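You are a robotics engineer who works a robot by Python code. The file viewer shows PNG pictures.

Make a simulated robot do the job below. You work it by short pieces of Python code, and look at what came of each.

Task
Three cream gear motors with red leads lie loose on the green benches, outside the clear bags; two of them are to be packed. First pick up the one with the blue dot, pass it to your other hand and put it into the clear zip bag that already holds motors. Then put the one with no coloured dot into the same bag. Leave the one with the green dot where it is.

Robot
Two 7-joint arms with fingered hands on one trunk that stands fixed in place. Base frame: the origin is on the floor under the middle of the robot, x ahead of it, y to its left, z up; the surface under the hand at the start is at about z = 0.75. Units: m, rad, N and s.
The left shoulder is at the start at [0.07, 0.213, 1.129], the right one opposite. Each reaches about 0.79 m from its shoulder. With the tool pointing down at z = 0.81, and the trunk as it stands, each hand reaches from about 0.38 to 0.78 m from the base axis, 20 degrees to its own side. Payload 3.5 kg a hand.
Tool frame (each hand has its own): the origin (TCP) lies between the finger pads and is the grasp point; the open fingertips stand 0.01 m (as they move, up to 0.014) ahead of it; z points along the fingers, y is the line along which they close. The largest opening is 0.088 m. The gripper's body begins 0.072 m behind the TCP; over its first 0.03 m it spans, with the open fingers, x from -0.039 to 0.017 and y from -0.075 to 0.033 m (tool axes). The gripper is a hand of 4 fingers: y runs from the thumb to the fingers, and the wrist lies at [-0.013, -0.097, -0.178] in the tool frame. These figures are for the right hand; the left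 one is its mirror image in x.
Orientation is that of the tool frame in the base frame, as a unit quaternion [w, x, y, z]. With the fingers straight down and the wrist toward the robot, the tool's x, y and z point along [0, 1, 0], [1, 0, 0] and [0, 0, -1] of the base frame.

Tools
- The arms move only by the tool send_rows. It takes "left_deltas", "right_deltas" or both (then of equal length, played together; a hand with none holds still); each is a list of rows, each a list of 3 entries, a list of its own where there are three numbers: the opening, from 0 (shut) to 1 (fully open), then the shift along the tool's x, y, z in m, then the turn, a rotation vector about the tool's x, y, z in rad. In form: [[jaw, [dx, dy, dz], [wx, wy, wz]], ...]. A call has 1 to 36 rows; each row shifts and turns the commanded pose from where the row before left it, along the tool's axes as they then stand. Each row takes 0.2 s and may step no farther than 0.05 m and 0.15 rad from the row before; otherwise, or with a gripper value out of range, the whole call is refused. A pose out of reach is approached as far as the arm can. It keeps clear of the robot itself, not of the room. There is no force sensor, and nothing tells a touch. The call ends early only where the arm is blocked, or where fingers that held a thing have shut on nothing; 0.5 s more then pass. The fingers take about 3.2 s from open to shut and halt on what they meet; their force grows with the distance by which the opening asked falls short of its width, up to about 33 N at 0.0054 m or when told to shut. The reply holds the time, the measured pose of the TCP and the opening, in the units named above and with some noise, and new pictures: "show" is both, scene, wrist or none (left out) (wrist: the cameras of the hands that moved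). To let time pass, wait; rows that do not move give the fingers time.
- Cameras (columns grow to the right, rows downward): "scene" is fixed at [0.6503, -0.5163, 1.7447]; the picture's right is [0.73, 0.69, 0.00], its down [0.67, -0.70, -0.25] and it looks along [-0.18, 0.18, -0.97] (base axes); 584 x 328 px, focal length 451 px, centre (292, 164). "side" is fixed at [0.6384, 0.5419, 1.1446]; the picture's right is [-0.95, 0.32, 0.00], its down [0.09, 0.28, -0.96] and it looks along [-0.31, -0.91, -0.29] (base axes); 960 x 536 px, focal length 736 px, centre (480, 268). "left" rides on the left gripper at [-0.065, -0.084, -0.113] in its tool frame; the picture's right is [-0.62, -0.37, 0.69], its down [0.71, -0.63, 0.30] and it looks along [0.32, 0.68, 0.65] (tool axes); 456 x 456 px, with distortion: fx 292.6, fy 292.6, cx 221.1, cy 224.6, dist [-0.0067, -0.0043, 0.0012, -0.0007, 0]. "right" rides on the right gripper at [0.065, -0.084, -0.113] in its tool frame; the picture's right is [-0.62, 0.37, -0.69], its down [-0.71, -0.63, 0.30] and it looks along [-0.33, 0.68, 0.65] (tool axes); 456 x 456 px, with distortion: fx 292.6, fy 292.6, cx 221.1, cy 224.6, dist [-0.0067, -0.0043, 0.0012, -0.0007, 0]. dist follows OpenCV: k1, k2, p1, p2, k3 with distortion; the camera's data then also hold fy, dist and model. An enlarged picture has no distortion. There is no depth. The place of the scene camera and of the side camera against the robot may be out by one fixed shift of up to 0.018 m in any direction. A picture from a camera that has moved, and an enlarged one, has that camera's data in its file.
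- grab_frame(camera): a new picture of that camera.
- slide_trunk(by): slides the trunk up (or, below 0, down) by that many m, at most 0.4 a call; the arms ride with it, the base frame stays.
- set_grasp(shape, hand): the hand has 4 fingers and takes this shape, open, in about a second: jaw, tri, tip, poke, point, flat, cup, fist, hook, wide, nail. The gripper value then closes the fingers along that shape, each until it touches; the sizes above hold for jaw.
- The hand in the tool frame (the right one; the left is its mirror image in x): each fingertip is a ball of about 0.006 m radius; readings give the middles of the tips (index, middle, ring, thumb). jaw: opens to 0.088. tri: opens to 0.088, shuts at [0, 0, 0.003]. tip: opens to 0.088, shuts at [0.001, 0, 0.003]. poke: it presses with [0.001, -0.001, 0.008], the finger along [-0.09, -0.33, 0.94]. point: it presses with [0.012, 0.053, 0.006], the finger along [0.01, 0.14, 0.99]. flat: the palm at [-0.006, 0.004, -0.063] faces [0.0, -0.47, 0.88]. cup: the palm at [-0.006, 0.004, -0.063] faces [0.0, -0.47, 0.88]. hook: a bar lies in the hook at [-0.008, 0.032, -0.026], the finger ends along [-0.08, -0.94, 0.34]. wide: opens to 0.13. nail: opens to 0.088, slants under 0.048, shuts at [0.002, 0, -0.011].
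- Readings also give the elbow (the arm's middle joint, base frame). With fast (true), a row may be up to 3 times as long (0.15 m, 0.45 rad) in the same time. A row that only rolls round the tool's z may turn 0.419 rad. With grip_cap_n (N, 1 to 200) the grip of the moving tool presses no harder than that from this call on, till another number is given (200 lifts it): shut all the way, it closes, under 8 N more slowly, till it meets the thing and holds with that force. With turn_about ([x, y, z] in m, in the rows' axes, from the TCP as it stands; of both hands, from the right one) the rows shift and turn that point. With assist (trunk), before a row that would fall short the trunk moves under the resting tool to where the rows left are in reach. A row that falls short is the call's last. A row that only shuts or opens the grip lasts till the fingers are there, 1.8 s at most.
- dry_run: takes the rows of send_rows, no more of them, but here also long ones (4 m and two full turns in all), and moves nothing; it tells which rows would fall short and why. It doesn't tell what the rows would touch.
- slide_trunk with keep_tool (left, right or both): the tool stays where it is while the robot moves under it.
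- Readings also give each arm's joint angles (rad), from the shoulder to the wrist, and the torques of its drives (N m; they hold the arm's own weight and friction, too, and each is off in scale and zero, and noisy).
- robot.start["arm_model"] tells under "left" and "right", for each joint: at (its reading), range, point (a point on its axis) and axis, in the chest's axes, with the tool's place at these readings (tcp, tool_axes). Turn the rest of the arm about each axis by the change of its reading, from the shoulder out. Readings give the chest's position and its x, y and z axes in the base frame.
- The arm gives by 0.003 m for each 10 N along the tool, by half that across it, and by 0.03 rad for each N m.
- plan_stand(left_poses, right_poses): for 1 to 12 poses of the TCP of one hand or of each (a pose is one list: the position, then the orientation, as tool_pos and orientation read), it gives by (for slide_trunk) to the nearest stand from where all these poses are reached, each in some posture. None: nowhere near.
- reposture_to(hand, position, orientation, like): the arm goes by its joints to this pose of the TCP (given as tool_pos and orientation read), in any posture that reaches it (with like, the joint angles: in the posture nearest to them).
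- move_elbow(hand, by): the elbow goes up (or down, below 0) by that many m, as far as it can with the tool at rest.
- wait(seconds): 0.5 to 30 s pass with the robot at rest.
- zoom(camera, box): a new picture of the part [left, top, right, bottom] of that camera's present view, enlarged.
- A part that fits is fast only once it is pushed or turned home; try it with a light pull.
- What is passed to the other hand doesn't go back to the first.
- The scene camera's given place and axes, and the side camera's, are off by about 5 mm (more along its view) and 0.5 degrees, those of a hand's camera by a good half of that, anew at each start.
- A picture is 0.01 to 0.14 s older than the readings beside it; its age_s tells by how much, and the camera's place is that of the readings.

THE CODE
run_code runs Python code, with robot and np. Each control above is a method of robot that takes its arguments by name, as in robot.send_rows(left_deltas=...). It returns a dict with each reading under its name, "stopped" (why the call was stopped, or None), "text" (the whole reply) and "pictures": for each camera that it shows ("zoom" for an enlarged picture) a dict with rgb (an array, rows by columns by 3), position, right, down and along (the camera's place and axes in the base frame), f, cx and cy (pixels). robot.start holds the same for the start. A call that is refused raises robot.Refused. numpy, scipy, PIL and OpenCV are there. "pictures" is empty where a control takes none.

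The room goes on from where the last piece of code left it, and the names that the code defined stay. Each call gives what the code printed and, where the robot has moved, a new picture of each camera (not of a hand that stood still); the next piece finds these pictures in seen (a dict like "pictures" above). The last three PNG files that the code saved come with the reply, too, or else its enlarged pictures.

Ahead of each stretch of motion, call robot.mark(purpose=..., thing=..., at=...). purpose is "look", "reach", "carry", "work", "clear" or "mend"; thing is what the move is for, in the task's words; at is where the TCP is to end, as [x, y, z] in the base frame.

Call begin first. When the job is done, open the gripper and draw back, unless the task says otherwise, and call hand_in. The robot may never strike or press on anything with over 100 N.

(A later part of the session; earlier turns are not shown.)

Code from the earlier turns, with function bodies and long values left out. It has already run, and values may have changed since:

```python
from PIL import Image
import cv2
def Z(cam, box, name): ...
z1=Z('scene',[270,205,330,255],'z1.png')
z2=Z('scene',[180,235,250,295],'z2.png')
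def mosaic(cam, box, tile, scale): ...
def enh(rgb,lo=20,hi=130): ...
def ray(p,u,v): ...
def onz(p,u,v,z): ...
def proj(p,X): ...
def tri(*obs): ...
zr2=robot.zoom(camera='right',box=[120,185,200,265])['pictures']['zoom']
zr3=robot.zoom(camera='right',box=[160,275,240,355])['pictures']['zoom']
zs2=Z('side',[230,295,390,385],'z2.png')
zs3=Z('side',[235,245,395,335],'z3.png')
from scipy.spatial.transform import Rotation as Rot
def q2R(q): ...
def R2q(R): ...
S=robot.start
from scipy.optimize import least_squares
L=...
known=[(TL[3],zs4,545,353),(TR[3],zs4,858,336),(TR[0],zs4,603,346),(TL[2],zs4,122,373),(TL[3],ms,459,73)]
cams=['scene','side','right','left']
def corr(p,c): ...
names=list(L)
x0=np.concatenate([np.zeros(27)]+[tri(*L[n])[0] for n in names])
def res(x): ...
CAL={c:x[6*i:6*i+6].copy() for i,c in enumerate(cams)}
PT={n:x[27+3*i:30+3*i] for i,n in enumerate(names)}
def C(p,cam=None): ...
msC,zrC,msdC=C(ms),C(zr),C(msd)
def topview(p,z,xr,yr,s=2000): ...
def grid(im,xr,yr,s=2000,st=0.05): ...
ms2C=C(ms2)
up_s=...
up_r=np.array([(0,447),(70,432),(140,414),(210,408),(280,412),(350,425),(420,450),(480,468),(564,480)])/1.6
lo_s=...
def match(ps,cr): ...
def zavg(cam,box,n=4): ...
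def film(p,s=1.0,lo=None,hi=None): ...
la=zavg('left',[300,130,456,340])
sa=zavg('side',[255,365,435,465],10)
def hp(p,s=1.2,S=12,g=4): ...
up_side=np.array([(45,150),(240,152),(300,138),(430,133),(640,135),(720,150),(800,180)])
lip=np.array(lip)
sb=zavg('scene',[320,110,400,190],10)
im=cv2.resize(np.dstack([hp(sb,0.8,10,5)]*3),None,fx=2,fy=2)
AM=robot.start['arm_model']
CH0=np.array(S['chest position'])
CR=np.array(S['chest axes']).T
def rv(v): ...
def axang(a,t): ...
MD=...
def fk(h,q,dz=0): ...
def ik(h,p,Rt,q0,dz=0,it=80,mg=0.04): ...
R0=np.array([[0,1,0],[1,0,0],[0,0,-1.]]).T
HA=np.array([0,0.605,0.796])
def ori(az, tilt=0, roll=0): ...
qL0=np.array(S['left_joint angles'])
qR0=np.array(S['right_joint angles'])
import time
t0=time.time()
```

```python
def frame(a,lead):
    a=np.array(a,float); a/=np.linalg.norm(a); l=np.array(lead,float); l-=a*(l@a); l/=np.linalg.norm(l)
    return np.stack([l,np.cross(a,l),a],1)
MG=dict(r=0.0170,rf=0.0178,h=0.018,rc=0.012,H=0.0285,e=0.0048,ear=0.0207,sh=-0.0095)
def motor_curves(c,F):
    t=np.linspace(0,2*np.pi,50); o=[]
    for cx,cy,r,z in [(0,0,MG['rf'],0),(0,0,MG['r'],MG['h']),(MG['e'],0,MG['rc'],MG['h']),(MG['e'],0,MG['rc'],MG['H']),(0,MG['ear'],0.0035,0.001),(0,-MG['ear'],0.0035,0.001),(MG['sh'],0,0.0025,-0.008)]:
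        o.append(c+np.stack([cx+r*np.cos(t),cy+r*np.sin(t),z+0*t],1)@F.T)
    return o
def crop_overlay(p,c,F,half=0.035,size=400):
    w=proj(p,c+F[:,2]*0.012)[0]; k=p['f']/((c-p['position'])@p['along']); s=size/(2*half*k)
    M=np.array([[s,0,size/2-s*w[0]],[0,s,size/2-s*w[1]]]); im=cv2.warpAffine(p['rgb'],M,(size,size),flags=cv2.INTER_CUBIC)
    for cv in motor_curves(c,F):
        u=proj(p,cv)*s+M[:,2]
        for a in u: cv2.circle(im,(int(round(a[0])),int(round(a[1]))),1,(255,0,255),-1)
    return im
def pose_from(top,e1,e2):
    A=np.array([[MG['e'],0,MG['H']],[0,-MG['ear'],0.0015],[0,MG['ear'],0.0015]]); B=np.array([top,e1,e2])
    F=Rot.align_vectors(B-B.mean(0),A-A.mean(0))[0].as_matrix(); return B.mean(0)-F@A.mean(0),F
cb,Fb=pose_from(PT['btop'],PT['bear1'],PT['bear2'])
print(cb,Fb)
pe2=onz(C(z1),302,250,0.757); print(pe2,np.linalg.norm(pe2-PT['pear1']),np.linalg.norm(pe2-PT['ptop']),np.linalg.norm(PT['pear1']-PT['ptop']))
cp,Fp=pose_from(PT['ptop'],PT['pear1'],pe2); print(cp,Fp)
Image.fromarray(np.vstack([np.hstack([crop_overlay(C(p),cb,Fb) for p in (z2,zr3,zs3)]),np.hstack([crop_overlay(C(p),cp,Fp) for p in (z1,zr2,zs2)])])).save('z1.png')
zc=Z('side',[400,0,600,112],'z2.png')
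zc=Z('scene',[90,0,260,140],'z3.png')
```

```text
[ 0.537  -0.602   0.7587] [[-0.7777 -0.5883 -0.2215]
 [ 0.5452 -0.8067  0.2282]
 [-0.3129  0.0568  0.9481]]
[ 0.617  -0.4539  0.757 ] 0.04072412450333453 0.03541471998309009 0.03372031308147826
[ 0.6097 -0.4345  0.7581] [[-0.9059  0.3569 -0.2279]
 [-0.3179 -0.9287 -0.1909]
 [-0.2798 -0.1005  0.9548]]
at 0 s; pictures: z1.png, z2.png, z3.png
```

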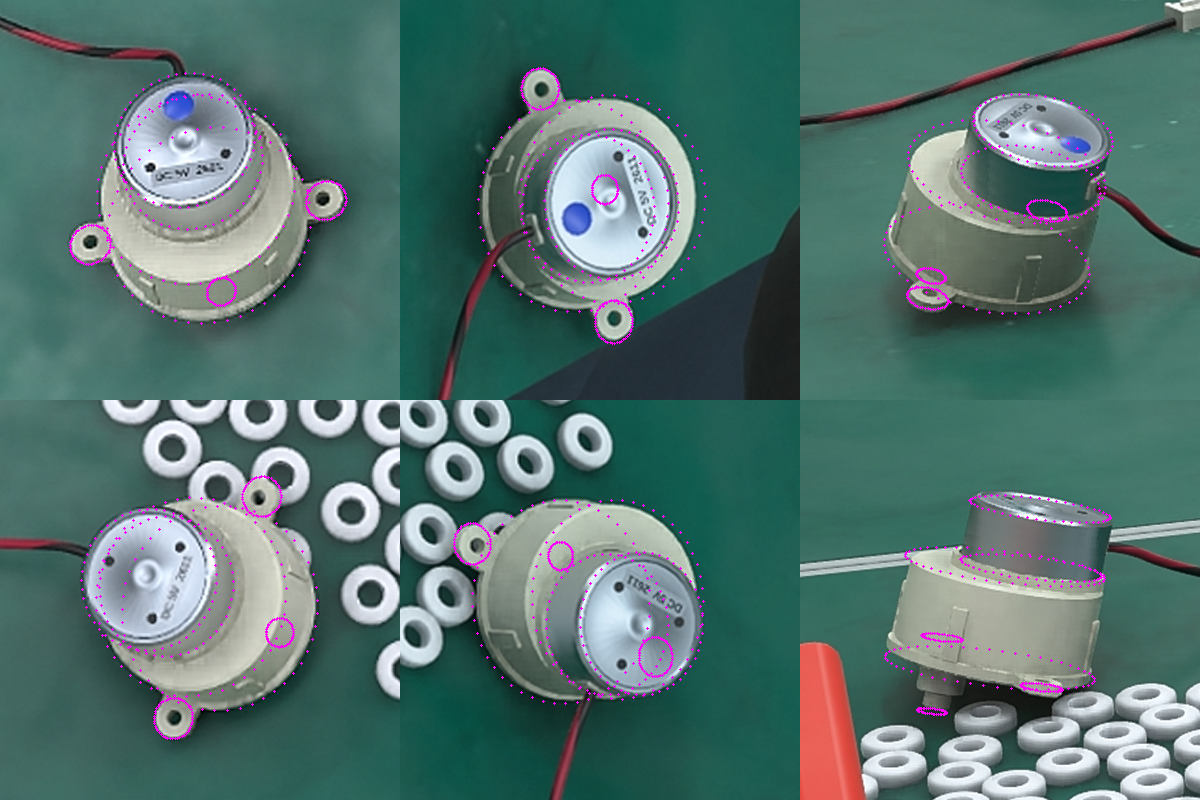

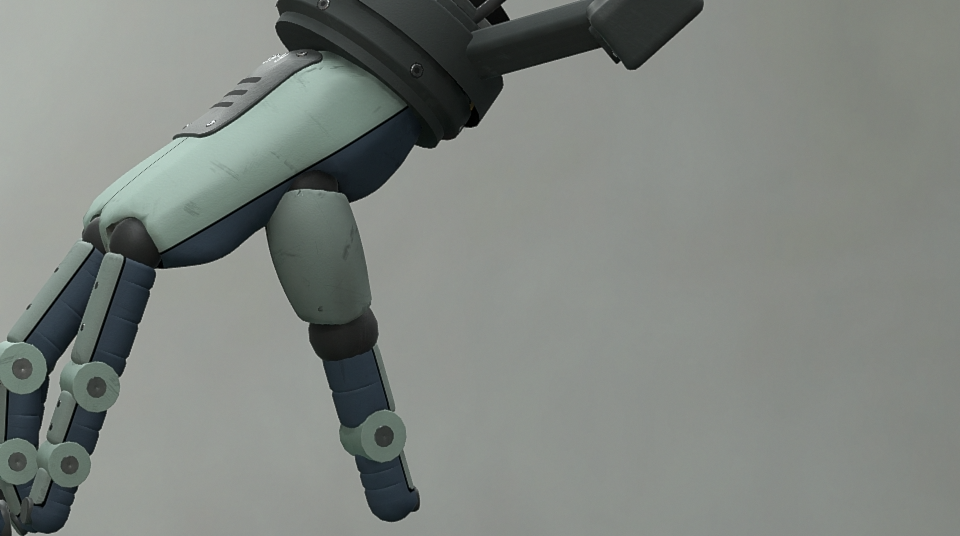

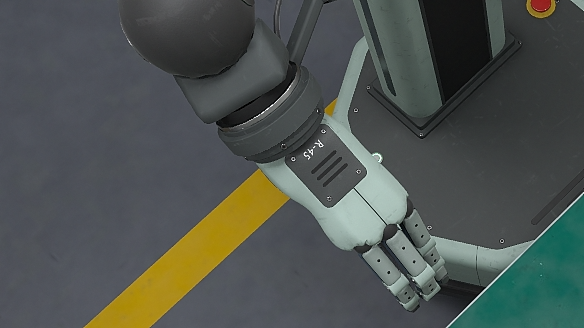

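```python
MG.update(r=0.0165,rf=0.0173,h=0.0175,rc=0.0117,H=0.028)
def yz(y,z):
    z=np.array(z,float); z/=np.linalg.norm(z); y=np.array(y,float); y-=z*(y@z); y/=np.linalg.norm(y); return np.stack([np.cross(y,z),y,z],1)
def hv(az,el=0):
    az,el=np.radians([az,el]); return np.array([np.cos(az)*np.cos(el),np.sin(az)*np.cos(el),np.sin(el)])
def pick_pose(c,F,az,k=1.0,h=0.0135):
    z=-(k*F[:,2]+(1-k)*np.array([0,0,1.])); R=yz(hv(az),z)
    return c+F[:,2]*h+R[:,0]*0.0015,R
rng=np.random.default_rng(0)
def ikm(h,p,R,dz=0,n=6,q0=None):
    best=None
    for i in range(n):
        s=(qL0 if h=='left' else qR0) if q0 is None else q0
        if i==1: s=np.array([1.2,0,1.0 if h=='left' else -1.0,1.2,0,0.5,0])
        if i>1: s=rng.uniform(MD[h]['rg'][:,0],MD[h]['rg'][:,1])*0.6+0.4*s
        q,e=ik(h,np.array(p,float),R,s,dz)
        if best is None or e<best[1]-1e-3: best=(q,e)
        if best[1]<5e-4: break
    return best
for dz in (0,-0.1):
    for az in (-80,-95,-110,-126,40,54):
        p,R=pick_pose(cb,Fb,az); q,e=ikm('right',p,R,dz); print('blue',dz,az,round(e,3),q.round(2),fk('right',q,dz)[2][3].round(2))
    for az in (-70,-45,-25,110):
        p,R=pick_pose(cp,Fp,az); q,e=ikm('right',p,R,dz); print('plain',dz,az,round(e,3),q.round(2),fk('right',q,dz)[2][3].round(2))
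    for az in (60,75,90,105):
      for p,t in (([0.555,-0.195,0.783],42),([0.55,-0.19,0.865],30),([0.55,-0.19,0.865],10)):
        q,e=ikm('right',p,ori(az,t),dz); print('lip',dz,az,t,round(e,3),q.round(2),fk('right',q,dz)[2][3].round(2))
print(ori(0,20,80))
for dz in (0,-0.1):
  for az in (0,15,30):
    for tilt,roll in ((20,80),(20,-80),(10,-80),(20,-55)):
        out=[]
        for p in ([0.56,-0.135,0.78],[0.50,-0.205,0.79]):
            q,e=ikm('left',p,ori(az,tilt,roll),dz); out.append('e%.3f q%s'%(e,q.round(2)))
        print(dz,az,tilt,roll,*out)
```

```text
blue 0 -80 0.0 [ 1.61  0.22 -0.54  1.15  0.29 -0.01  1.3 ] [ 0.35 -0.29  1.12]
blue 0 -95 0.0 [ 1.56  0.19 -0.59  1.03  0.27 -0.27  1.55] [ 0.36 -0.29  1.1 ]
blue 0 -110 0.0 [ 1.52  0.21 -0.63  0.87  0.22 -0.54  1.77] [ 0.35 -0.29  1.09]
blue 0 -126 0.0 [ 1.45  0.28 -0.63  0.63  0.15 -0.84  2.  ] [ 0.34 -0.31  1.07]
blue 0 40 0.0 [ 1.21  0.95  0.64  0.32 -0.58 -0.8  -1.42] [ 0.23 -0.44  1.04]
blue 0 54 0.005 [ 1.2   0.88  0.98  0.2   0.   -1.09 -2.14] [ 0.26 -0.43  1.04]
plain 0 -70 0.0 [ 1.73  0.05 -0.57  1.21 -0.15 -0.06  1.33] [ 0.36 -0.24  1.15]
plain 0 -45 0.0 [ 1.76  0.16 -0.53  1.29 -0.26  0.24  0.85] [ 0.36 -0.27  1.16]
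plain 0 -25 0.0 [ 1.74  0.29 -0.5   1.24 -0.48  0.35  0.41] [ 0.35 -0.31  1.15]
plain 0 110 0.068 [ 1.07  0.4  -2.23  0.37 -0.    1.85  0.5 ] [ 0.31 -0.35  1.02]
lip 0 60 42 0.0 [ 1.32  0.51  0.11  0.82 -1.42 -0.09 -1.05] [ 0.31 -0.35  1.04]
lip 0 60 30 0.0 [ 1.85  0.34 -0.31  1.38 -1.34  0.   -1.07] [ 0.34 -0.32  1.18]
lip 0 60 10 0.0 [ 1.99  0.06 -0.5   1.45 -1.19 -0.02 -0.85] [ 0.35 -0.24  1.23]
lip 0 75 42 0.0 [ 0.98  0.55  1.19  0.45 -1.06 -1.16 -1.21] [ 0.28 -0.34  0.97]
lip 0 75 30 0.0 [ 1.7   0.43 -0.13  0.99 -1.43 -0.34 -0.94] [ 0.34 -0.34  1.13]
lip 0 75 10 0.0 [ 1.9   0.16 -0.42  1.2  -1.27 -0.28 -0.9 ] [ 0.35 -0.27  1.2 ]
lip 0 90 42 0.004 [ 1.08  0.39  1.39  0.2   0.   -1.66 -2.13] [ 0.32 -0.3   0.99]
lip 0 90 30 0.0 [ 1.36  0.56  0.78  0.57 -1.24 -1.22 -0.93] [ 0.32 -0.35  1.05]
lip 0 90 10 0.0 [ 1.75  0.28 -0.22  0.82 -1.38 -0.62 -0.85] [ 0.35 -0.3   1.15]
lip 0 105 42 0.037 [ 1.16  0.45  1.24  0.4  -0.   -1.71 -2.17] [ 0.32 -0.32  1.01]
lip 0 105 30 0.0 [ 1.27  0.42  1.18  0.33 -0.64 -1.77 -1.46] [ 0.33 -0.31  1.04]
lip 0 105 10 0.0 [ 1.54  0.41  0.46  0.56 -1.16 -1.34 -1.04] [ 0.34 -0.32  1.1 ]
blue -0.1 -80 0.0 [ 1.84  0.09 -0.76  1.38  0.1  -0.04  1.32] [ 0.36 -0.26  1.09]
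blue -0.1 -95 0.0 [ 1.81  0.08 -0.78  1.27  0.1  -0.29  1.55] [ 0.36 -0.26  1.08]
blue -0.1 -110 0.0 [ 1.77  0.11 -0.79  1.13  0.07 -0.54  1.76] [ 0.36 -0.27  1.07]
blue -0.1 -126 0.0 [ 1.74  0.18 -0.77  0.94  0.04 -0.81  1.97] [ 0.36 -0.29  1.06]
blue -0.1 40 0.0 [ 1.66  0.94 -0.21  0.43 -1.05 -0.56 -0.88] [ 0.24 -0.46  1.02]
blue -0.1 54 0.0 [ 1.59  0.99  0.33  0.39 -0.67 -1.04 -1.43] [ 0.24 -0.45  1.01]
plain -0.1 -70 0.0 [ 1.96 -0.03 -0.71  1.38 -0.29 -0.14  1.32] [ 0.35 -0.22  1.12]
plain -0.1 -45 0.0 [ 1.99  0.06 -0.69  1.46 -0.4   0.16  0.85] [ 0.35 -0.25  1.13]
plain -0.1 -25 0.0 [ 2.    0.2  -0.67  1.43 -0.59  0.27  0.42] [ 0.34 -0.29  1.13]
plain -0.1 110 0.049 [ 1.33  0.53 -2.34  0.12  0.01  1.84  0.6 ] [ 0.31 -0.38  0.99]
lip -0.1 60 42 0.0 [ 1.75  0.51 -0.12  1.27 -1.43 -0.07 -1.12] [ 0.33 -0.36  1.05]
lip -0.1 60 30 0.0 [ 2.14  0.27 -0.44  1.53 -1.4  -0.04 -0.95] [ 0.32 -0.3   1.16]
lip -0.1 60 10 0.0 [ 2.22  0.01 -0.57  1.51 -1.27 -0.15 -0.72] [ 0.32 -0.23  1.19]
lip -0.1 75 42 0.0 [ 1.5   0.61  0.33  0.82 -1.43 -0.59 -0.91] [ 0.31 -0.38  0.98]
lip -0.1 75 30 0.0 [ 2.01  0.42 -0.21  1.19 -1.43 -0.4  -0.87] [ 0.32 -0.34  1.12]
lip -0.1 75 10 0.0 [ 2.13  0.14 -0.48  1.25 -1.37 -0.38 -0.76] [ 0.33 -0.27  1.16]
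lip -0.1 90 42 0.0 [ 1.18  0.58  1.33  0.53 -0.96 -1.53 -1.12] [ 0.31 -0.35  0.92]
lip -0.1 90 30 0.0 [ 1.68  0.59  0.51  0.75 -1.4  -1.09 -0.7 ] [ 0.32 -0.36  1.03]
lip -0.1 90 10 0.0 [ 1.99  0.3  -0.19  0.92 -1.43 -0.75 -0.73] [ 0.34 -0.31  1.12]
lip -0.1 105 42 0.005 [ 1.29  0.37  1.27  0.2   0.   -1.91 -2.02] [ 0.34 -0.29  0.94]
lip -0.1 105 30 0.0 [ 1.48  0.55  1.18  0.59 -0.87 -1.74 -1.08] [ 0.33 -0.34  0.99]
lip -0.1 105 10 0.0 [ 1.77  0.45  0.52  0.69 -1.22 -1.44 -0.85] [ 0.34 -0.33  1.06]
[[ 0.5329  0.5838  0.6125]
 [ 0.1739 -0.784   0.5959]
 [ 0.8281 -0.211  -0.5193]]
0 0 20 80 e0.000 q[ 1.18 -0.36  1.38  0.86  0.58  1.12 -2.25] e0.023 q[ 0.95 -0.36  1.49  1.05 -0.08  1.36 -2.96]
0 0 20 -80 e0.000 q[ 1.38 -0.33  1.    1.09  0.93  0.93  1.26] e0.000 q[ 1.1  -0.36  1.39  1.07  0.78  1.34  0.76]
0 0 10 -80 e0.000 q[ 1.43 -0.31  1.07  1.07  0.98  0.72  1.22] e0.000 q[ 1.09 -0.36  1.58  1.02  0.95  1.25  0.74]
0 0 20 -55 e0.000 q[ 1.44 -0.36  0.96  1.09  0.95  0.86  0.9 ] e0.000 q[ 1.13 -0.36  1.43  1.06  0.82  1.32  0.33]
0 15 20 80 e0.019 q[ 0.99 -0.36  1.58  0.83  0.    1.36 -2.82] e0.056 q[ 0.98 -0.36  1.56  1.06  0.21  1.51 -2.59]
0 15 20 -80 e0.000 q[ 1.12 -0.36  1.43  0.84  0.89  1.3   0.93] e0.013 q[ 0.91 -0.36  1.45  1.04 -0.03  1.59  0.05]
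0 15 10 -80 e0.000 q[ 1.15 -0.36  1.56  0.8   1.04  1.16  0.95] e0.008 q[ 0.86 -0.36  1.66  1.04  0.03  1.57 -0.06]
0 15 20 -55 e0.000 q[ 1.15 -0.36  1.45  0.84  0.94  1.28  0.52] e0.011 q[ 0.93 -0.36  1.48  1.04 -0.02  1.59 -0.4 ]
0 30 20 80 e0.051 q[ 1.01 -0.36  1.66  0.83  0.25  1.51 -2.49] e0.086 q[ 0.93 -0.36  1.55  1.05 -0.19  1.64 -2.81]
0 30 20 -80 e0.011 q[ 0.93 -0.36  1.56  0.82 -0.    1.59  0.13] e0.048 q[ 0.89 -0.36  1.48  1.05 -0.14  1.73  0.06]
0 30 10 -80 e0.005 q[ 0.9  -0.36  1.77  0.83  0.06  1.57  0.05] e0.040 q[ 0.83 -0.36  1.63  1.06 -0.2   1.7  -0.07]
0 30 20 -55 e0.008 q[ 0.94 -0.36  1.59  0.82  0.01  1.6  -0.32] e0.045 q[ 0.91 -0.36  1.57  1.06  0.12  1.74 -0.18]
-0.1 0 20 80 e0.000 q[ 1.38 -0.36  1.59  0.99  1.08  1.14 -1.95] e0.017 q[ 1.05 -0.36  1.7   1.22  0.13  1.55 -2.96]
-0.1 0 20 -80 e0.000 q[ 1.63 -0.3   1.16  1.3   1.23  0.83  1.47] e0.000 q[ 1.09 -0.36  1.83  1.2   1.23  1.57  0.81]
-0.1 0 10 -80 e0.000 q[ 1.67 -0.27  1.22  1.26  1.21  0.62  1.37] e0.000 q[ 0.95 -0.36  2.09  1.23  1.08  1.64  0.42]
-0.1 0 20 -55 e0.000 q[ 1.71 -0.33  1.09  1.3   1.19  0.73  1.07] e0.000 q[ 1.1  -0.36  1.87  1.2   1.23  1.57  0.34]
-0.1 15 20 80 e0.007 q[ 1.09 -0.36  1.76  0.98  0.06  1.56 -2.95] e0.050 q[ 1.05 -0.36  1.63  1.21 -0.23  1.68 -2.96]
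-0.1 15 20 -80 e0.000 q[ 1.18 -0.36  1.83  0.96  1.4   1.52  1.11] e0.005 q[ 1.02 -0.36  1.63  1.23 -0.01  1.79 -0.1 ]
-0.1 15 10 -80 e0.000 q[ 1.14 -0.36  2.07  0.93  1.42  1.53  0.94] e0.007 q[ 0.95 -0.36  1.79  1.25 -0.07  1.8  -0.28]
-0.1 15 20 -55 e0.000 q[ 1.21 -0.36  1.85  0.94  1.42  1.5   0.67] e0.004 q[ 1.03 -0.36  1.66  1.23 -0.02  1.8  -0.57]
-0.1 30 20 80 e0.040 q[ 1.09 -0.36  1.75  0.98 -0.08  1.69 -2.92] e0.082 q[ 1.04 -0.36  1.76  1.2   0.16  1.8  -2.67]
-0.1 30 20 -80 e0.000 q[ 1.04 -0.36  1.83  1.    0.4   1.81  0.29] e0.041 q[ 0.99 -0.36  1.68  1.23  0.07  1.91  0.08]
-0.1 30 10 -80 e0.000 q[ 0.99 -0.36  2.03  1.02  0.43  1.81  0.19] e0.038 q[ 0.97 -0.36  1.7   1.23 -0.29  1.9  -0.25]
-0.1 30 20 -55 e0.000 q[ 1.05 -0.36  1.89  0.99  0.5   1.82 -0.1 ] e0.039 q[ 1.04 -0.36  1.61  1.22 -0.19  1.92 -0.55]
at 0 s; pictures: none, as the robot has not moved
```

```python
def hand_spheres(h,w,ring=True):
    g=w/2+0.006; s=(0.05-g)/0.044; segs=[]
    def ch(pts,rs):
        for a,b,ra,rb in zip(pts[:-1],pts[1:],rs[:-1],rs[1:]):
            a,b=np.array(a),np.array(b); n=max(2,int(np.linalg.norm(b-a)/(0.8*min(ra,rb)))+1)
            for t in np.linspace(0,1,n): segs.append(np.r_[a+(b-a)*t,ra+(rb-ra)*t])
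    ch([(0.005,g,0.0025),(0.005,0.046-0.031*s,-0.010),(0.007,0.038-0.010*s,-0.032),(0.009,0.028,-0.072)],[0.0065,0.008,0.009,0.011])
    ch([(-0.009,g,0.003),(-0.009,0.055-0.037*s,-0.010),(-0.009,0.054-0.016*s,-0.034),(-0.010,0.031,-0.075)],[0.0065,0.008,0.009,0.011])
    ch([(-0.023,g,0.0),(-0.024,0.046-0.031*s,-0.012),(-0.026,0.038-0.010*s,-0.034),(-0.029,0.026,-0.074)],[0.0065,0.008,0.009,0.011])
    ch([(0,-g,0.002),(0,-0.046+0.028*s,-0.014),(0.002,-0.036,-0.044),(0.002,-0.028,-0.085)],[0.007,0.008,0.010,0.015])
    for x in (0.006,-0.01,-0.026): ch([(x,0.022,-0.078),(x,-0.028,-0.097)],[0.013,0.018])
    ch([(-0.013,-0.045,-0.11),(-0.013,-0.097,-0.178)],[0.034,0.042])
    ch([(0.065,-0.084,-0.113),(0.07,-0.094,-0.123)],[0.016,0.018])
    A=np.array(segs)
    if h=='left': A[:,0]*=-1
    return A
def HS(h,p,R,w):
    A=hand_spheres(h,w).copy(); A[:,:3]=np.array(p)+A[:,:3]@R.T; return A
def clear(A,B): return float((np.linalg.norm(A[:,None,:3]-B[None,:,:3],axis=2)-A[:,None,3]-B[None,:,3]).min())
EM=np.array([np.r_[onz(msC,*uv,0.774),0.021] for uv in [(226,343),(266,280),(345,243),(338,303),(296,366),(368,369),(430,340)]]); print(EM)
from scipy.interpolate import LinearNDInterpolator
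def roof(P,A):
    ring=np.array([(0.39,-0.04,0.755),(0.45,-0.02,0.795),(0.53,-0.02,0.795),(0.605,-0.08,0.77),(0.615,-0.145,0.775),(0.64,-0.2,0.77),(0.675,-0.28,0.76)])
    pen=np.full(len(A),-1.)
    for a,b in zip(ring[:-1],ring[1:]):
        M=np.array([a[:2]-P[:2],b[:2]-P[:2]]).T; st=np.linalg.solve(M,(A[:,:2]-P[:2]).T).T
        ins=(st>=0).all(1)&(st.sum(1)<=1); n=np.cross(a-P,b-P); n/=np.linalg.norm(n)*np.sign(n[2])
        pen[ins]=((A[:,:3]-P)@n+A[:,3])[ins]
    return pen.max()
for P in (np.array([0.55,-0.19,0.865]),np.array([0.54,-0.165,0.875])):
  B=HS('right',P,ori(85,20),0); rs=[]
  for az in (-10,0,10,20):
    for tilt in (0,10,20,30,40,50):
      for roll in (-90,-60,-30,0,30,50,70,90):
        R=ori(az,tilt,roll); A=HS('left',[0.565,-0.148,0],R,0.048); z=max(0.775,0.759-(A[:,2]-A[:,3]).min())
        T=np.array([0.565,-0.148,z]); A=HS('left',T,R,0.034)
        rs.append((roof(P,A),az,tilt,roll,z,clear(A,EM),clear(A,B)))
  rs.sort(); n=0
  for r in rs:
    if r[5]<0.003: continue
    q,e=ikm('left',[0.565,-0.148,r[4]],ori(*r[1:4]),-0.05,n=2)
    if e<0.002:
        print(P,np.round(r,3),q.round(2)); n+=1
        if n>11: break
```

```text
[[ 0.4451 -0.1148  0.774   0.021 ]
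 [ 0.4356 -0.0683  0.774   0.021 ]
 [ 0.4541 -0.0179  0.774   0.021 ]
 [ 0.4765 -0.0503  0.774   0.021 ]
 [ 0.4847 -0.0976  0.774   0.021 ]
 [ 0.5167 -0.0701  0.774   0.021 ]
 [ 0.5313 -0.0312  0.774   0.021 ]]
[ 0.55  -0.19   0.865] [-0.006  0.    20.    90.     0.781  0.019  0.013] [ 1.19 -0.36  1.56  0.91  0.59  1.21 -2.56]
[ 0.55  -0.19   0.865] [ -0.005 -10.     20.     70.      0.775   0.015   0.002] [ 1.47 -0.36  1.19  1.04  0.83  0.85 -1.7 ]
[ 0.55  -0.19   0.865] [-0.005  0.    10.    90.     0.783  0.035  0.   ] [ 1.09 -0.36  1.86  0.87  0.51  1.26 -2.93]
[ 0.55  -0.19   0.865] [-0.005  0.    30.    90.     0.782  0.012  0.024] [ 1.21 -0.36  1.35  0.96  0.42  1.29 -2.53]
[ 0.55  -0.19   0.865] [ -0.004 -10.     20.     90.      0.781   0.006   0.019] [ 1.43 -0.36  1.23  1.03  0.82  0.89 -2.09]
[ 0.55  -0.19   0.865] [ -0.003 -10.     30.     70.      0.778   0.009   0.007] [ 1.45 -0.36  1.09  1.11  0.72  1.04 -1.66]
[ 0.55  -0.19   0.865] [-0.001  0.    20.    70.     0.775  0.033 -0.002] [ 1.23 -0.36  1.53  0.9   0.68  1.17 -2.11]
[ 0.55  -0.19   0.865] [ -0.001 -10.     10.     70.      0.777   0.031  -0.008] [ 1.43 -0.36  1.38  0.9   0.92  0.73 -1.88]
[ 0.55  -0.19   0.865] [-0.001  0.    30.    70.     0.778  0.029  0.004] [ 1.25 -0.36  1.34  0.97  0.55  1.26 -2.04]
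[ 0.55  -0.19   0.865] [  0.002 -10.     10.     90.      0.783   0.026   0.006] [ 1.4  -0.36  1.43  0.91  0.93  0.79 -2.25]
[ 0.55  -0.19   0.865] [ 0.006  0.    10.    70.     0.777  0.04  -0.012] [ 1.14 -0.36  1.83  0.84  0.63  1.2  -2.44]
[ 0.55  -0.19   0.865] [ 0.007  0.    30.    50.     0.775  0.029 -0.005] [ 1.3  -0.36  1.31  0.98  0.69  1.23 -1.53]
[ 0.54  -0.165  0.875] [ -0.013 -10.      0.     90.      0.785   0.047  -0.009] [ 1.13 -0.36  2.04  0.81  0.8   1.12 -2.96]
[ 0.54  -0.165  0.875] [ -0.012 -10.     10.     90.      0.783   0.026   0.006] [ 1.4  -0.36  1.43  0.91  0.93  0.79 -2.25]
[ 0.54  -0.165  0.875] [ -0.012 -10.     20.     90.      0.781   0.006   0.022] [ 1.43 -0.36  1.23  1.03  0.82  0.89 -2.09]
[ 0.54  -0.165  0.875] [-0.008  0.    10.    90.     0.783  0.035  0.003] [ 1.09 -0.36  1.86  0.87  0.51  1.26 -2.93]
[ 0.54  -0.165  0.875] [-0.008  0.    20.    90.     0.781  0.019  0.019] [ 1.19 -0.36  1.56  0.91  0.59  1.21 -2.56]
[ 0.54  -0.165  0.875] [ -0.007 -10.     20.     70.      0.775   0.015   0.008] [ 1.47 -0.36  1.19  1.04  0.83  0.85 -1.7 ]
[ 0.54  -0.165  0.875] [-0.007  0.    30.    90.     0.782  0.012  0.033] [ 1.21 -0.36  1.35  0.96  0.42  1.29 -2.53]
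[ 0.54  -0.165  0.875] [ -0.005 -10.     10.     70.      0.777   0.031  -0.007] [ 1.43 -0.36  1.38  0.9   0.92  0.73 -1.88]
[ 0.54  -0.165  0.875] [ -0.005 -10.     30.     70.      0.778   0.009   0.018] [ 1.45 -0.36  1.09  1.11  0.72  1.04 -1.66]
[ 0.54  -0.165  0.875] [-0.004  0.    20.    70.     0.775  0.033  0.007] [ 1.23 -0.36  1.53  0.9   0.68  1.17 -2.11]
[ 0.54  -0.165  0.875] [-0.002  0.    30.    70.     0.778  0.029  0.017] [ 1.25 -0.36  1.34  0.97  0.55  1.26 -2.04]
[ 0.54  -0.165  0.875] [ 0.001  0.    10.    70.     0.777  0.04  -0.009] [ 1.14 -0.36  1.83  0.84  0.63  1.2  -2.44]
at 0 s; pictures: none, as the robot has not moved
```

```python
DZ=-0.06
pB,RB=pick_pose(cb,Fb,-114)
qB,_=ikm('right',pB+[0,0,0.08],RB,DZ)
qLip,_=ikm('right',[0.545,-0.25,0.80],ori(78,40),DZ,q0=np.array([1.4,0.6,0.4,0.8,-1.3,-0.6,-0.9]))
RE=ori(-5,22,78); qE,eE=ikm('left',[0.52,-0.19,0.80],RE,DZ); print(qB,qLip,qE,eE)
def left_from_right(RR,phi,side=1):
    ph=np.radians(phi); zL=-(RR[:,2]*np.cos(ph)+side*RR[:,1]*np.sin(ph)); m=-RR[:,2]
    xL=-(m-zL*(m@zL)); xL/=np.linalg.norm(xL); return np.stack([xL,np.cross(zL,xL),zL],1)
rs=[]; G=np.array([0.49,-0.25,0.92]); t0=time.time()
for side in (1,-1):
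  for az in (-30,0,20,40,60):
    for tilt in (0,20,40,60):
      for roll in (-60,-30,0,30,60,90):
        RR=ori(az,tilt,roll); RL=left_from_right(RR,42,side)
        A=HS('right',G-RR[:,2]*0.005,RR,0.033); B=HS('left',G,RL,0.033)
        if min((A[:,2]-A[:,3]).min(),(B[:,2]-B[:,3]).min())<0.81 or (RL@HA)[1]>0.2: continue
        ql,el=ik('left',G,RL,qL0,DZ,it=40)
        if el>0.002: continue
        qr,er=ik('right',G,RR,(qB+qLip)/2,DZ,it=40)
        if er>0.002: continue
        n=np.linalg.norm
        cost=n(ql-qL0)+n(ql-qE)+n(qr-qB)+n(qr-qLip)
        rs.append((cost,side,az,tilt,roll,clear(A,B),-RR[2,0],RR[2,2],ql.round(2),qr.round(2)))
rs.sort(key=lambda r:r[0])
for r in rs[:22]: print(np.round(r[:8],3),r[8],r[9])
print(time.time()-t0)
```

```text
[ 1.848   0.0964 -0.8464  1.135   0.0164 -0.6374  1.7959] [ 1.1845  0.7274  1.047   0.5968 -1.2344 -1.2111 -0.9704] [ 1.1254 -0.3614  1.6313  1.1067  0.4259  1.3851 -2.6085] 0.0002663640022858376
[ 9.107  1.    60.    60.    60.     0.001 -0.859 -0.2  ] [ 1.58 -0.35  1.73  0.44  1.12 -0.56  0.03] [ 1.72  0.98  0.29  1.39 -1.43 -0.48 -0.17]
[ 9.253  1.    60.    60.    30.     0.001 -0.496 -0.42 ] [ 1.44  0.01  1.63  1.14  0.54 -0.26  0.01] [ 1.84  0.98  0.18  1.47 -1.43 -0.47 -0.71]
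[ 9.645  1.    60.    40.    60.     0.001 -0.845 -0.471] [ 1.41 -0.27  1.82  0.46  0.97 -0.74  0.03] [ 2.18  0.81 -0.19  1.59 -1.21 -0.44 -0.2 ]
[ 9.941  1.    60.    60.     0.     0.001 -0.    -0.5  ] [ 1.34  0.08  1.5   1.23  0.07 -0.25 -0.37] [ 1.95  0.98  0.07  1.57 -1.43 -0.45 -1.28]
[ 9.968  1.    60.    40.    30.     0.001 -0.488 -0.687] [ 1.23  0.02  1.73  1.08  0.36 -0.43 -0.  ] [ 2.21  0.7  -0.32  1.62 -1.35 -0.35 -0.67]
[10.409  1.    60.    20.    60.     0.001 -0.728 -0.685] [ 1.28 -0.32  1.76  0.32  0.69 -1.08  0.16] [ 2.39  0.56 -0.37  1.69 -1.01 -0.44 -0.13]
[10.473  1.    60.    20.    30.     0.001 -0.42  -0.872] [ 1.03 -0.06  1.83  0.92  0.19 -0.66  0.03] [ 2.38  0.44 -0.47  1.7  -1.15 -0.37 -0.58]
[10.754  1.    60.    40.     0.     0.001 -0.    -0.766] [ 1.13  0.03  1.58  1.09 -0.16 -0.43 -0.29] [ 2.24  0.62 -0.42  1.69 -1.43 -0.29 -1.2 ]
[10.815  1.    40.    60.    30.     0.001 -0.496 -0.42 ] [ 1.54 -0.36  1.34  0.37  0.52 -1.06 -0.17] [ 2.04  0.95 -0.12  1.85 -1.43 -0.06 -1.05]
[ 11.158   1.     60.     60.    -30.      0.001   0.496  -0.42 ] [ 1.23 -0.    1.41  1.01 -0.36 -0.5  -0.71] [ 2.01  0.97 -0.02  1.67 -1.43 -0.43 -1.87]
[11.27   1.    40.    60.     0.     0.001 -0.    -0.5  ] [ 1.38 -0.2   1.51  0.59  0.25 -0.94 -0.52] [ 2.11  0.95 -0.17  1.94 -1.42 -0.05 -1.62]
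[ 13.033   1.     60.     60.    -60.      0.001   0.859  -0.2  ] [ 1.07 -0.36  1.68  0.29 -0.48 -1.18 -1.09] [ 2.02  0.97 -0.05  1.75 -1.43 -0.42 -2.47]
1.2411656379699707
at 0 s; pictures: none, as the robot has not moved
```

```python
from scipy.interpolate import PchipInterpolator
from scipy.spatial.transform import RotationSpline, Slerp
ST=dict(robot.start); JAW={'left':1.0,'right':1.0}
def upd(r):
    ST.update({k:v for k,v in r.items() if k!='pictures'}); return r
def pose(h): return np.array(ST[h+'_tool_pos'],float),q2R(ST[h+'_orientation'])
def plan(h,wps,v=0.035,w=0.12,n=None,start=None):
    p0,Ra=start or pose(h); Ps=[p0]+[np.array(a[0],float) for a in wps]; Rs=[Ra]+[a[1] for a in wps]
    Js=[JAW[h]]
    for a in wps: Js.append(a[2] if len(a)>2 and a[2] is not None else Js[-1])
    d=[max(np.linalg.norm(Ps[i+1]-Ps[i])/v,Rot.from_matrix(Rs[i].T@Rs[i+1]).magnitude()/w,0.3) for i in range(len(wps))]
    s=np.r_[0,np.cumsum(d)]
    if n is None: n=int(np.ceil(s[-1]))+2
    wt=np.ones(n)
    if n>=4: wt[[0,-1]]=0.35; wt[[1,-2]]=0.75
    u=np.minimum(np.cumsum(wt)/wt.sum()*s[-1],s[-1])
    P=PchipInterpolator(s,np.array(Ps))(u); Q=Slerp(s,Rot.from_matrix(np.array(Rs)))(u).as_matrix(); J=np.interp(u,s,Js)
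    rows=[]; p,R=p0,Ra
    for a,b,j in zip(P,Q,J):
        rows.append([float(j),[float(x) for x in R.T@(a-p)],[float(x) for x in Rot.from_matrix(R.T@b).as_rotvec()]]); p,R=a,b
    return rows,P,Q,J
def mk(left=None,right=None,v=0.035,w=0.12,n=None):
    W={h:x for h,x in (('left',left),('right',right)) if x}
    n=n or max(len(plan(h,x,v,w)[0]) for h,x in W.items())
    return W,{h+'_deltas':plan(h,x,v,w,n)[0] for h,x in W.items()}
def dry(left=None,right=None,v=0.035,w=0.12,n=None):
    W,kw=mk(left,right,v,w,n); r=robot.dry_run(**kw); print(len(list(kw.values())[0]),'rows:',r['text']); return r
def rep(h):
    print(h,'pos',ST[h+'_tool_pos'],'open',ST[h+'_opening'],'q',ST[h+'_joint angles'],'elbow',ST[h+'_elbow'],'\n  tips',ST[h+'_fingertips'],'\n  tau',ST[h+'_joint torques'])
def go(left=None,right=None,v=0.035,w=0.12,n=None,**k):
    W,kw=mk(left,right,v,w,n); r=upd(robot.send_rows(**kw,**k)); print('stopped:',r['stopped'],'clock',r['clock'],'chest',ST['chest position'])
    for h,x in W.items():
        JAW[h]=kw[h+'_deltas'][-1][0]; p,R=pose(h)
        print(h,'err',(p-x[-1][0]).round(4),round(Rot.from_matrix(R.T@x[-1][1]).magnitude(),3)); rep(h)
    return r
def grip(h,j,n=1,**k):
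    r=upd(robot.send_rows(**{h+'_deltas':[[j,[0,0,0],[0,0,0]]]*n},**k)); JAW[h]=j; print('stopped:',r['stopped'],'clock',r['clock']); rep(h); return r
pre=pB-RB[:,2]*0.055
robot.mark(purpose='reach',thing='gear motor with the blue dot',at=[float(x) for x in pB])
r=upd(robot.slide_trunk(by=-0.07)); print(r['text'])
r=upd(robot.set_grasp(shape='tri',hand='right')); rep('right')
dry(right=[(pre,RB,0.62)])
```

```text
clock: 1.6
left_tool_pos: [0.5549, -0.0917, 1.0287]
left_orientation: [-0.001, 0.707, 0.708, 0.0]
left_opening: 0.0876
left_shape: jaw
left_fingertips: [[-0.0045, 0.0492, 0.0023], [0.0085, 0.0501, 0.0033], [0.0236, 0.0507, 0.0], [0.0002, -0.0495, 0.001]]
left_joint angles: [2.299, -0.269, 1.192, 1.002, 1.271, -0.279, -0.272]
left_joint torques: [12.39, 5.37, 3.23, -3.16, -0.2, 0.85, 0.23]
left_elbow: [0.2848, 0.107, 1.237]
right_tool_pos: [0.3683, -0.406, 1.0061]
right_orientation: [-0.001, 0.707, 0.707, 0.0]
right_opening: 0.0875
right_shape: jaw
right_fingertips: [[0.0047, 0.0499, 0.0023], [-0.0102, 0.0497, 0.0034], [-0.023, 0.0501, -0.0002], [0.0006, -0.0502, 0.0004]]
right_joint angles: [2.737, -0.106, -1.283, 2.192, -1.086, -0.29, -0.511]
right_joint torques: [6.34, -3.45, -2.12, -3.92, -0.35, 0.4, -0.01]
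right_elbow: [0.1918, -0.2099, 1.3281]
trunk travel left (down, up): [-0.623, 0.217]
chest position: [0.0023, -0.001, 1.0601]
chest axes: [[1.0, 0.0, -0.0024], [0.0, 1.0, 0.0014], [0.0024, -0.0014, 1.0]]
right pos [0.3676, -0.4071, 1.0042] open 0.0865 q [2.735, -0.106, -1.281, 2.194, -1.086, -0.29, -0.511] elbow [0.1934, -0.2104, 1.3278] 
  tips [[0.0072, 0.0487, 0.0015], [-0.0068, 0.0502, 0.0032], [-0.0213, -0.006, -0.0422], [0.0006, -0.0502, 0.0004]] 
  tau [6.89, -3.86, -2.44, -4.21, -0.44, 0.31, 0.03]
19 rows: every row is in reach
right fingertips at the last pose, as now bent (base frame): [[0.508, -0.633, 0.831], [0.496, -0.629, 0.826], [0.498, -0.563, 0.858], [0.545, -0.542, 0.818]]
at 3 s; pictures: scene, right, left, side
```

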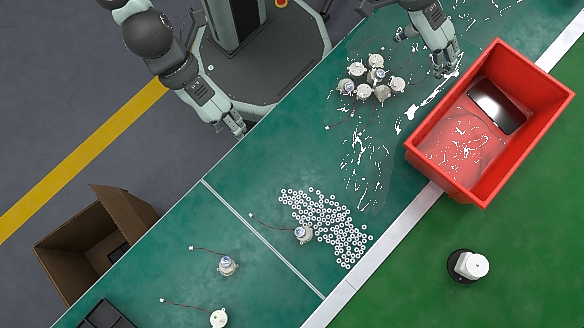

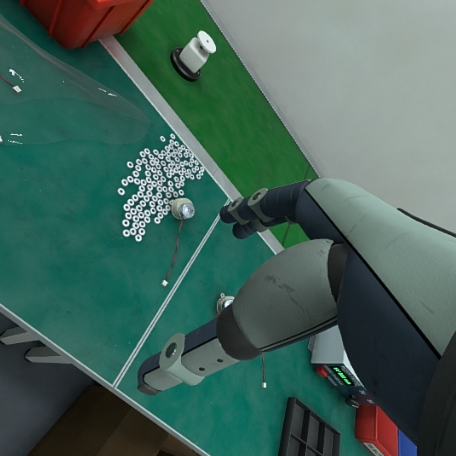

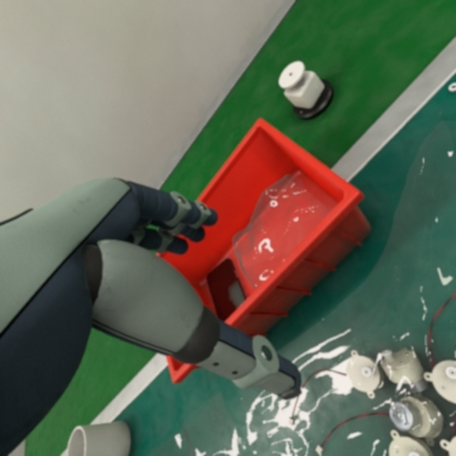

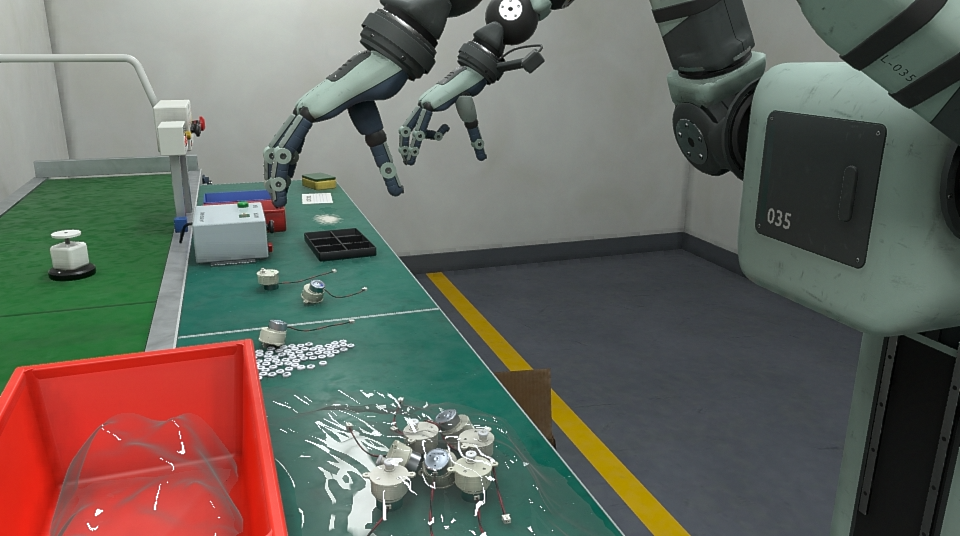

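```python
def pick_pose(c,F,az,k=1.0,h=0.0135):
    z=-(k*F[:,2]+(1-k)*np.array([0,0,1.])); R=yz(hv(az),z)
    return c+F[:,2]*h,R
pB,RB=pick_pose(cb,Fb,-116); pre=pB-RB[:,2]*0.05
go(right=[(pre,RB,0.62)])
def look(cam,X,half=0.06,n=1):
    b=robot.grab_frame(camera=cam)['pictures'][cam]; b=C(b,cam); w=proj(b,X)[0]; H,W=b['rgb'].shape[:2]
    k=b['f']/((np.array(X)-b['position'])@b['along'])*half; kx=min(k*W/H,W/2); k=min(k,H/2)
    u=np.clip(w[0],kx,W-kx); v=np.clip(w[1],k,H-k)
    return zavg(cam,[int(u-kx),int(v-k),int(u+kx),int(v+k)],n)
a=look('right',cb,0.06); s=look('side',cb+[0,0,0.04],0.07)
def tips(h):
    p,R=pose(h); return p+np.array(ST[h+'_fingertips'])@R.T
def marks(p,X,col=(255,0,0),r=3,im=None):
    im=np.ascontiguousarray(p['rgb']).copy() if im is None else im
    for w in proj(p,X): cv2.circle(im,(int(round(w[0])),int(round(w[1]))),r,col,-1)
    return im
Image.fromarray(np.hstack([crop_overlay(a,cb,Fb,size=536),marks(s,tips('right'))])).save('z1.png')
```

```text
stopped: None clock 7.8 chest [0.0032, -0.0015, 1.0592]
right err [-0.0007  0.0014  0.0001] 0.006
right pos [0.5222, -0.5861, 0.819] open 0.0531 q [1.859, 0.058, -0.798, 1.25, 0.065, -0.572, 1.833] elbow [0.3572, -0.2501, 1.1224] 
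  tips [[0.007, 0.0335, 0.003], [-0.0082, 0.0329, 0.0026], [-0.0216, -0.0056, -0.0456], [0.0009, -0.0348, 0.0021]] 
  tau [15.09, -1.81, -4.98, -3.24, 1.0, 0.06, 0.02]
at 8 s; pictures: scene, right, side, z1.png
```

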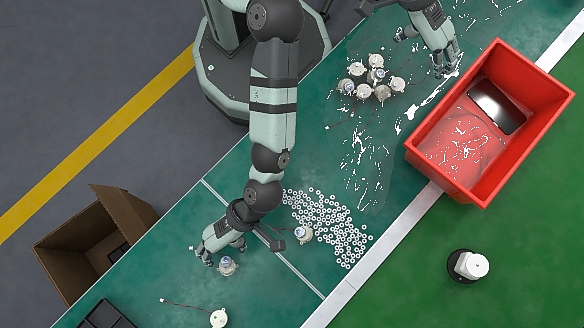

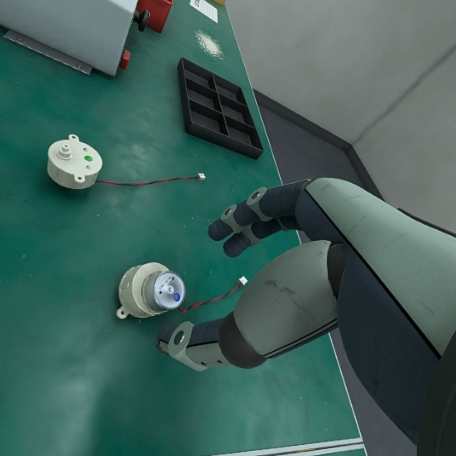

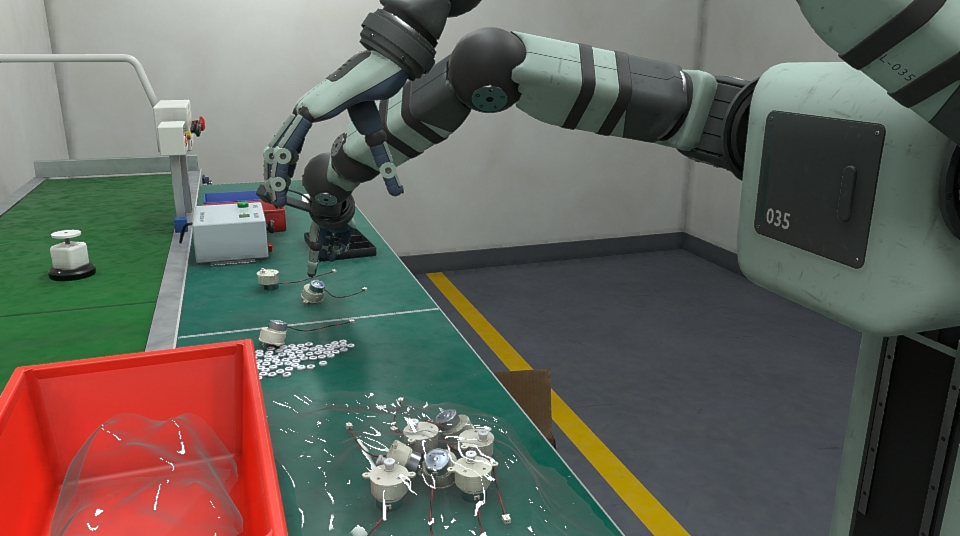

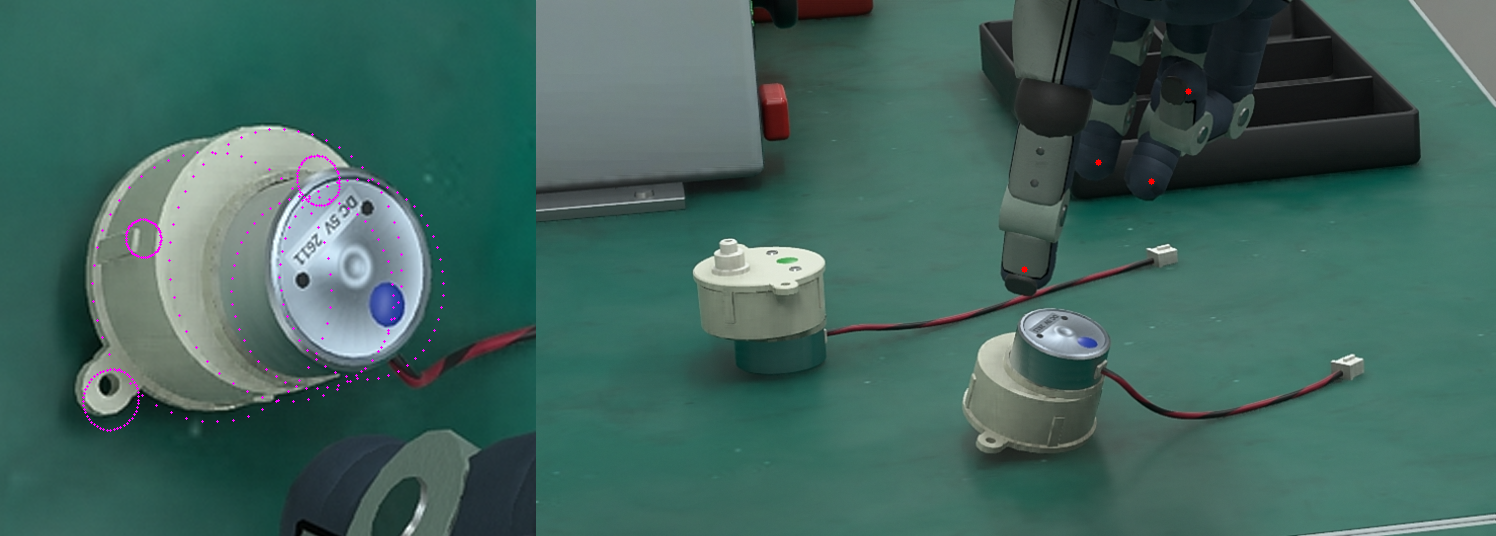

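```python
def camR(p): return np.stack([p['right'],p['down'],p['along']],1)
CALT={h:np.r_[camR(S['pictures'][h]).T@CAL[h][:3],camR(S['pictures'][h]).T@CAL[h][3:]] for h in ('left','right')}
def C(p,cam=None):
    cam=cam or p['cam']
    if cam in CALT:
        M=camR(p); return corr(p,np.r_[M@CALT[cam][:3],M@CALT[cam][3:]])
    return corr(p,CAL[cam])
a=look('right',cb,0.06); sc=look('scene',cb+[0,0,0.03],0.06)
Image.fromarray(np.hstack([crop_overlay(a,cb,Fb,size=456),marks(a,tips('right')),cv2.resize(marks(sc,tips('right')),(812,456))])).save('z1.png')
print(proj(a,PT['btop']),proj(a,PT['bdot']),proj(a,PT['bear1']))
```

```text
[[302.2556 225.435 ]] [[318.8705 244.8286]] [[178.2861 285.793 ]]
at 8 s; pictures: z1.png
```

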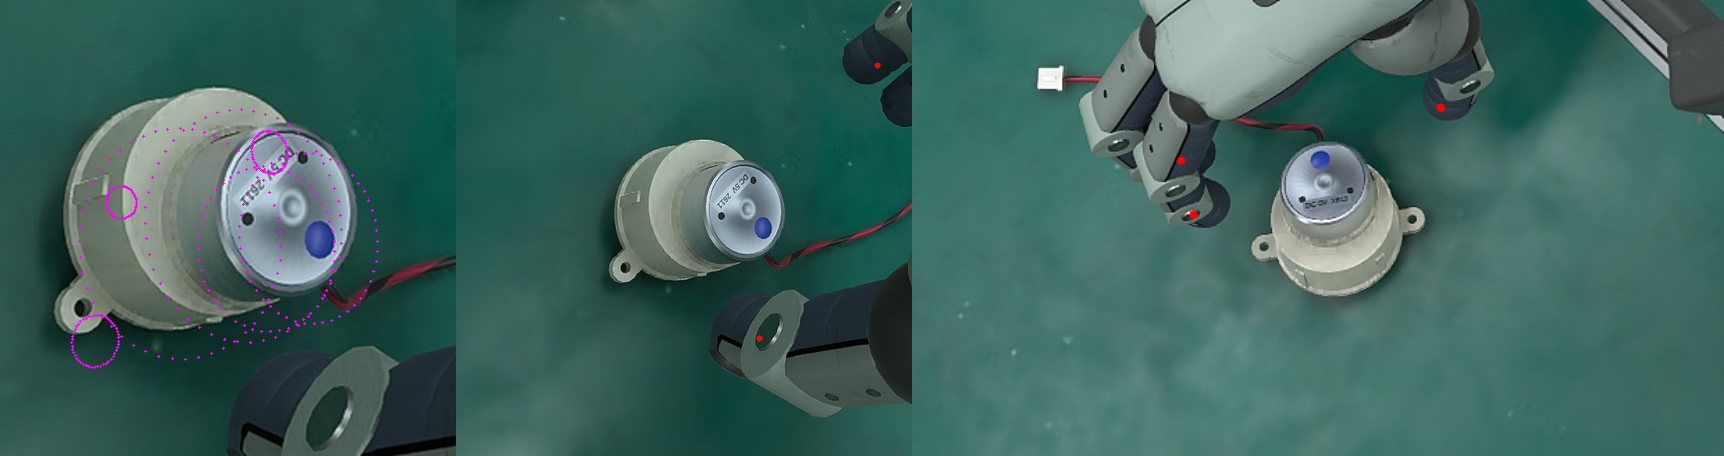

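```python
def rawzoom(cam,box):
    p=dict(robot.zoom(camera=cam,box=box)['pictures']['zoom']); p['cam']=cam; return p
def uncorr(p):
    b=robot.grab_frame(camera=p['cam'])['pictures'][p['cam']]; q=dict(p)
    for k in ('position','right','down','along'): q[k]=b[k]
    return q
a0,sc0,s0=uncorr(a),uncorr(sc),uncorr(s); a0['view']=1
L['btop'].append((a0,291,210)); L['bdot'].append((a0,307,228)); L['bear1'].append((a0,168,267))
T=tips('right')
known+= [(T[0],a0,414,57),(T[3],a0,289,327),(T[3],sc0,(1447-912)/1.39,97/1.39),(T[0],sc0,(1207-912)/1.39,208/1.39),(T[3],s0,490,266),(T[0],s0,561,160),(T[1],s0,613,178)]
def cc(p,x):
    i=cams.index(p['cam']); c=x[6*i:6*i+6].copy()
    if i<2: c[:3]+=x[24:27]
    else: M=camR(p); c=np.r_[M@c[:3],M@c[3:]]
    return corr(p,c)
def res(x):
    r=[]
    for i,c in enumerate(cams):
        s_=(0.004,0.007) if i<2 else (0.002,0.005)
        r+=list(x[6*i:6*i+3]/s_[0])+list(x[6*i+3:6*i+6]/s_[1])
    r+=list(x[24:27]/0.01)
    for i,n in enumerate(names):
        X=x[27+3*i:30+3*i]
        for p,u,v in L[n]:
            q=cc(p,x); d=np.linalg.norm(X-q['position']); r+=list((proj(q,X)[0]-[u,v])/p['f']*d/0.0007)
    for X,p,u,v in known:
        q=cc(p,x); d=np.linalg.norm(X-q['position']); r+=list((proj(q,X)[0]-[u,v])/p['f']*d/0.001)
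    return np.array(r)
sol=least_squares(res,x0,x_scale=0.01); x=sol.x; print(sol.cost,np.abs(sol.fun).max())
CAL={c:x[6*i:6*i+6].copy() for i,c in enumerate(cams)}; CAL['scene'][:3]+=x[24:27]; CAL['side'][:3]+=x[24:27]
CALT={h:CAL[h] for h in ('left','right')}; print(CAL)
old=PT; PT={n:x[27+3*i:30+3*i] for i,n in enumerate(names)}
for n in names: print(n,PT[n],PT[n]-old[n])
cb,Fb=pose_from(PT['btop'],PT['bear1'],PT['bear2']); cp=cp+PT['ptop']-old['ptop']; lip=lip+PT['con1']-old['con1']; print(cb,Fb,cp)
```

```text
12.91873902910948 1.5350352832302143
{'scene': array([ 0.0069, -0.0049,  0.0172, -0.0107, -0.0027, -0.0038]), 'side': array([ 0.0025, -0.0012,  0.0103,  0.0044,  0.0049,  0.0021]), 'right': array([ 0.0025,  0.0002, -0.0022,  0.0023, -0.0046,  0.0002]), 'left': array([ 0.    , -0.0008,  0.002 ,  0.0029, -0.0013,  0.0012])}
bdot [ 0.5218 -0.593   0.78  ] [-0.0001 -0.0033 -0.0018]
btop [ 0.527  -0.5962  0.7821] [-0.0001 -0.0032 -0.0018]
bear1 [ 0.5488 -0.5884  0.7571] [ 0.0001 -0.0034 -0.002 ]
bear2 [ 0.5244 -0.6216  0.7597] [-0.0002 -0.0034 -0.0018]
bcon [ 0.4473 -0.6311  0.7539] [-0.0007 -0.0036 -0.0021]
ptop [ 0.5989 -0.4434  0.7827] [ 0.0003 -0.0024 -0.0017]
pear1 [ 0.6025 -0.4185  0.76  ] [ 0.0003 -0.0023 -0.0018]
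gdot [ 0.5916 -0.6914  0.7797] [ 0.0001 -0.0041 -0.002 ]
gshaft [ 0.607  -0.687   0.7878] [ 0.0002 -0.004  -0.002 ]
gcon [ 0.4815 -0.7505  0.7537] [-0.0006 -0.0046 -0.0022]
con1 [ 0.5454 -0.1775  0.755 ] [ 0.0001 -0.0009 -0.0017]
con2 [ 0.479  -0.219   0.7556] [-0.0002 -0.0011 -0.0017]
corner [ 0.697  -0.3006  0.7564] [ 0.001  -0.0016 -0.0022]
m1shaft [ 0.5289 -0.0408  0.7892] [ 0.0001 -0.0002 -0.0014]
m2top [ 0.4848 -0.0409  0.7828] [-0.     -0.0002 -0.0014]
m3shaft [ 0.4543 -0.0303  0.7888] [-0.0001 -0.0002 -0.0014]
con3 [0.4988 0.0723 0.7585] [ 0.0001  0.0003 -0.0019]
fix [ 0.9097 -0.2491  0.8266] [ 0.0025 -0.0012 -0.0023]
[ 0.5369 -0.6054  0.757 ] [[-0.7762 -0.5913 -0.2187]
 [ 0.5465 -0.8041  0.2342]
 [-0.3143  0.0623  0.9473]] [ 0.6101 -0.4369  0.7564]
at 8 s; pictures: none, as the robot has not moved
```

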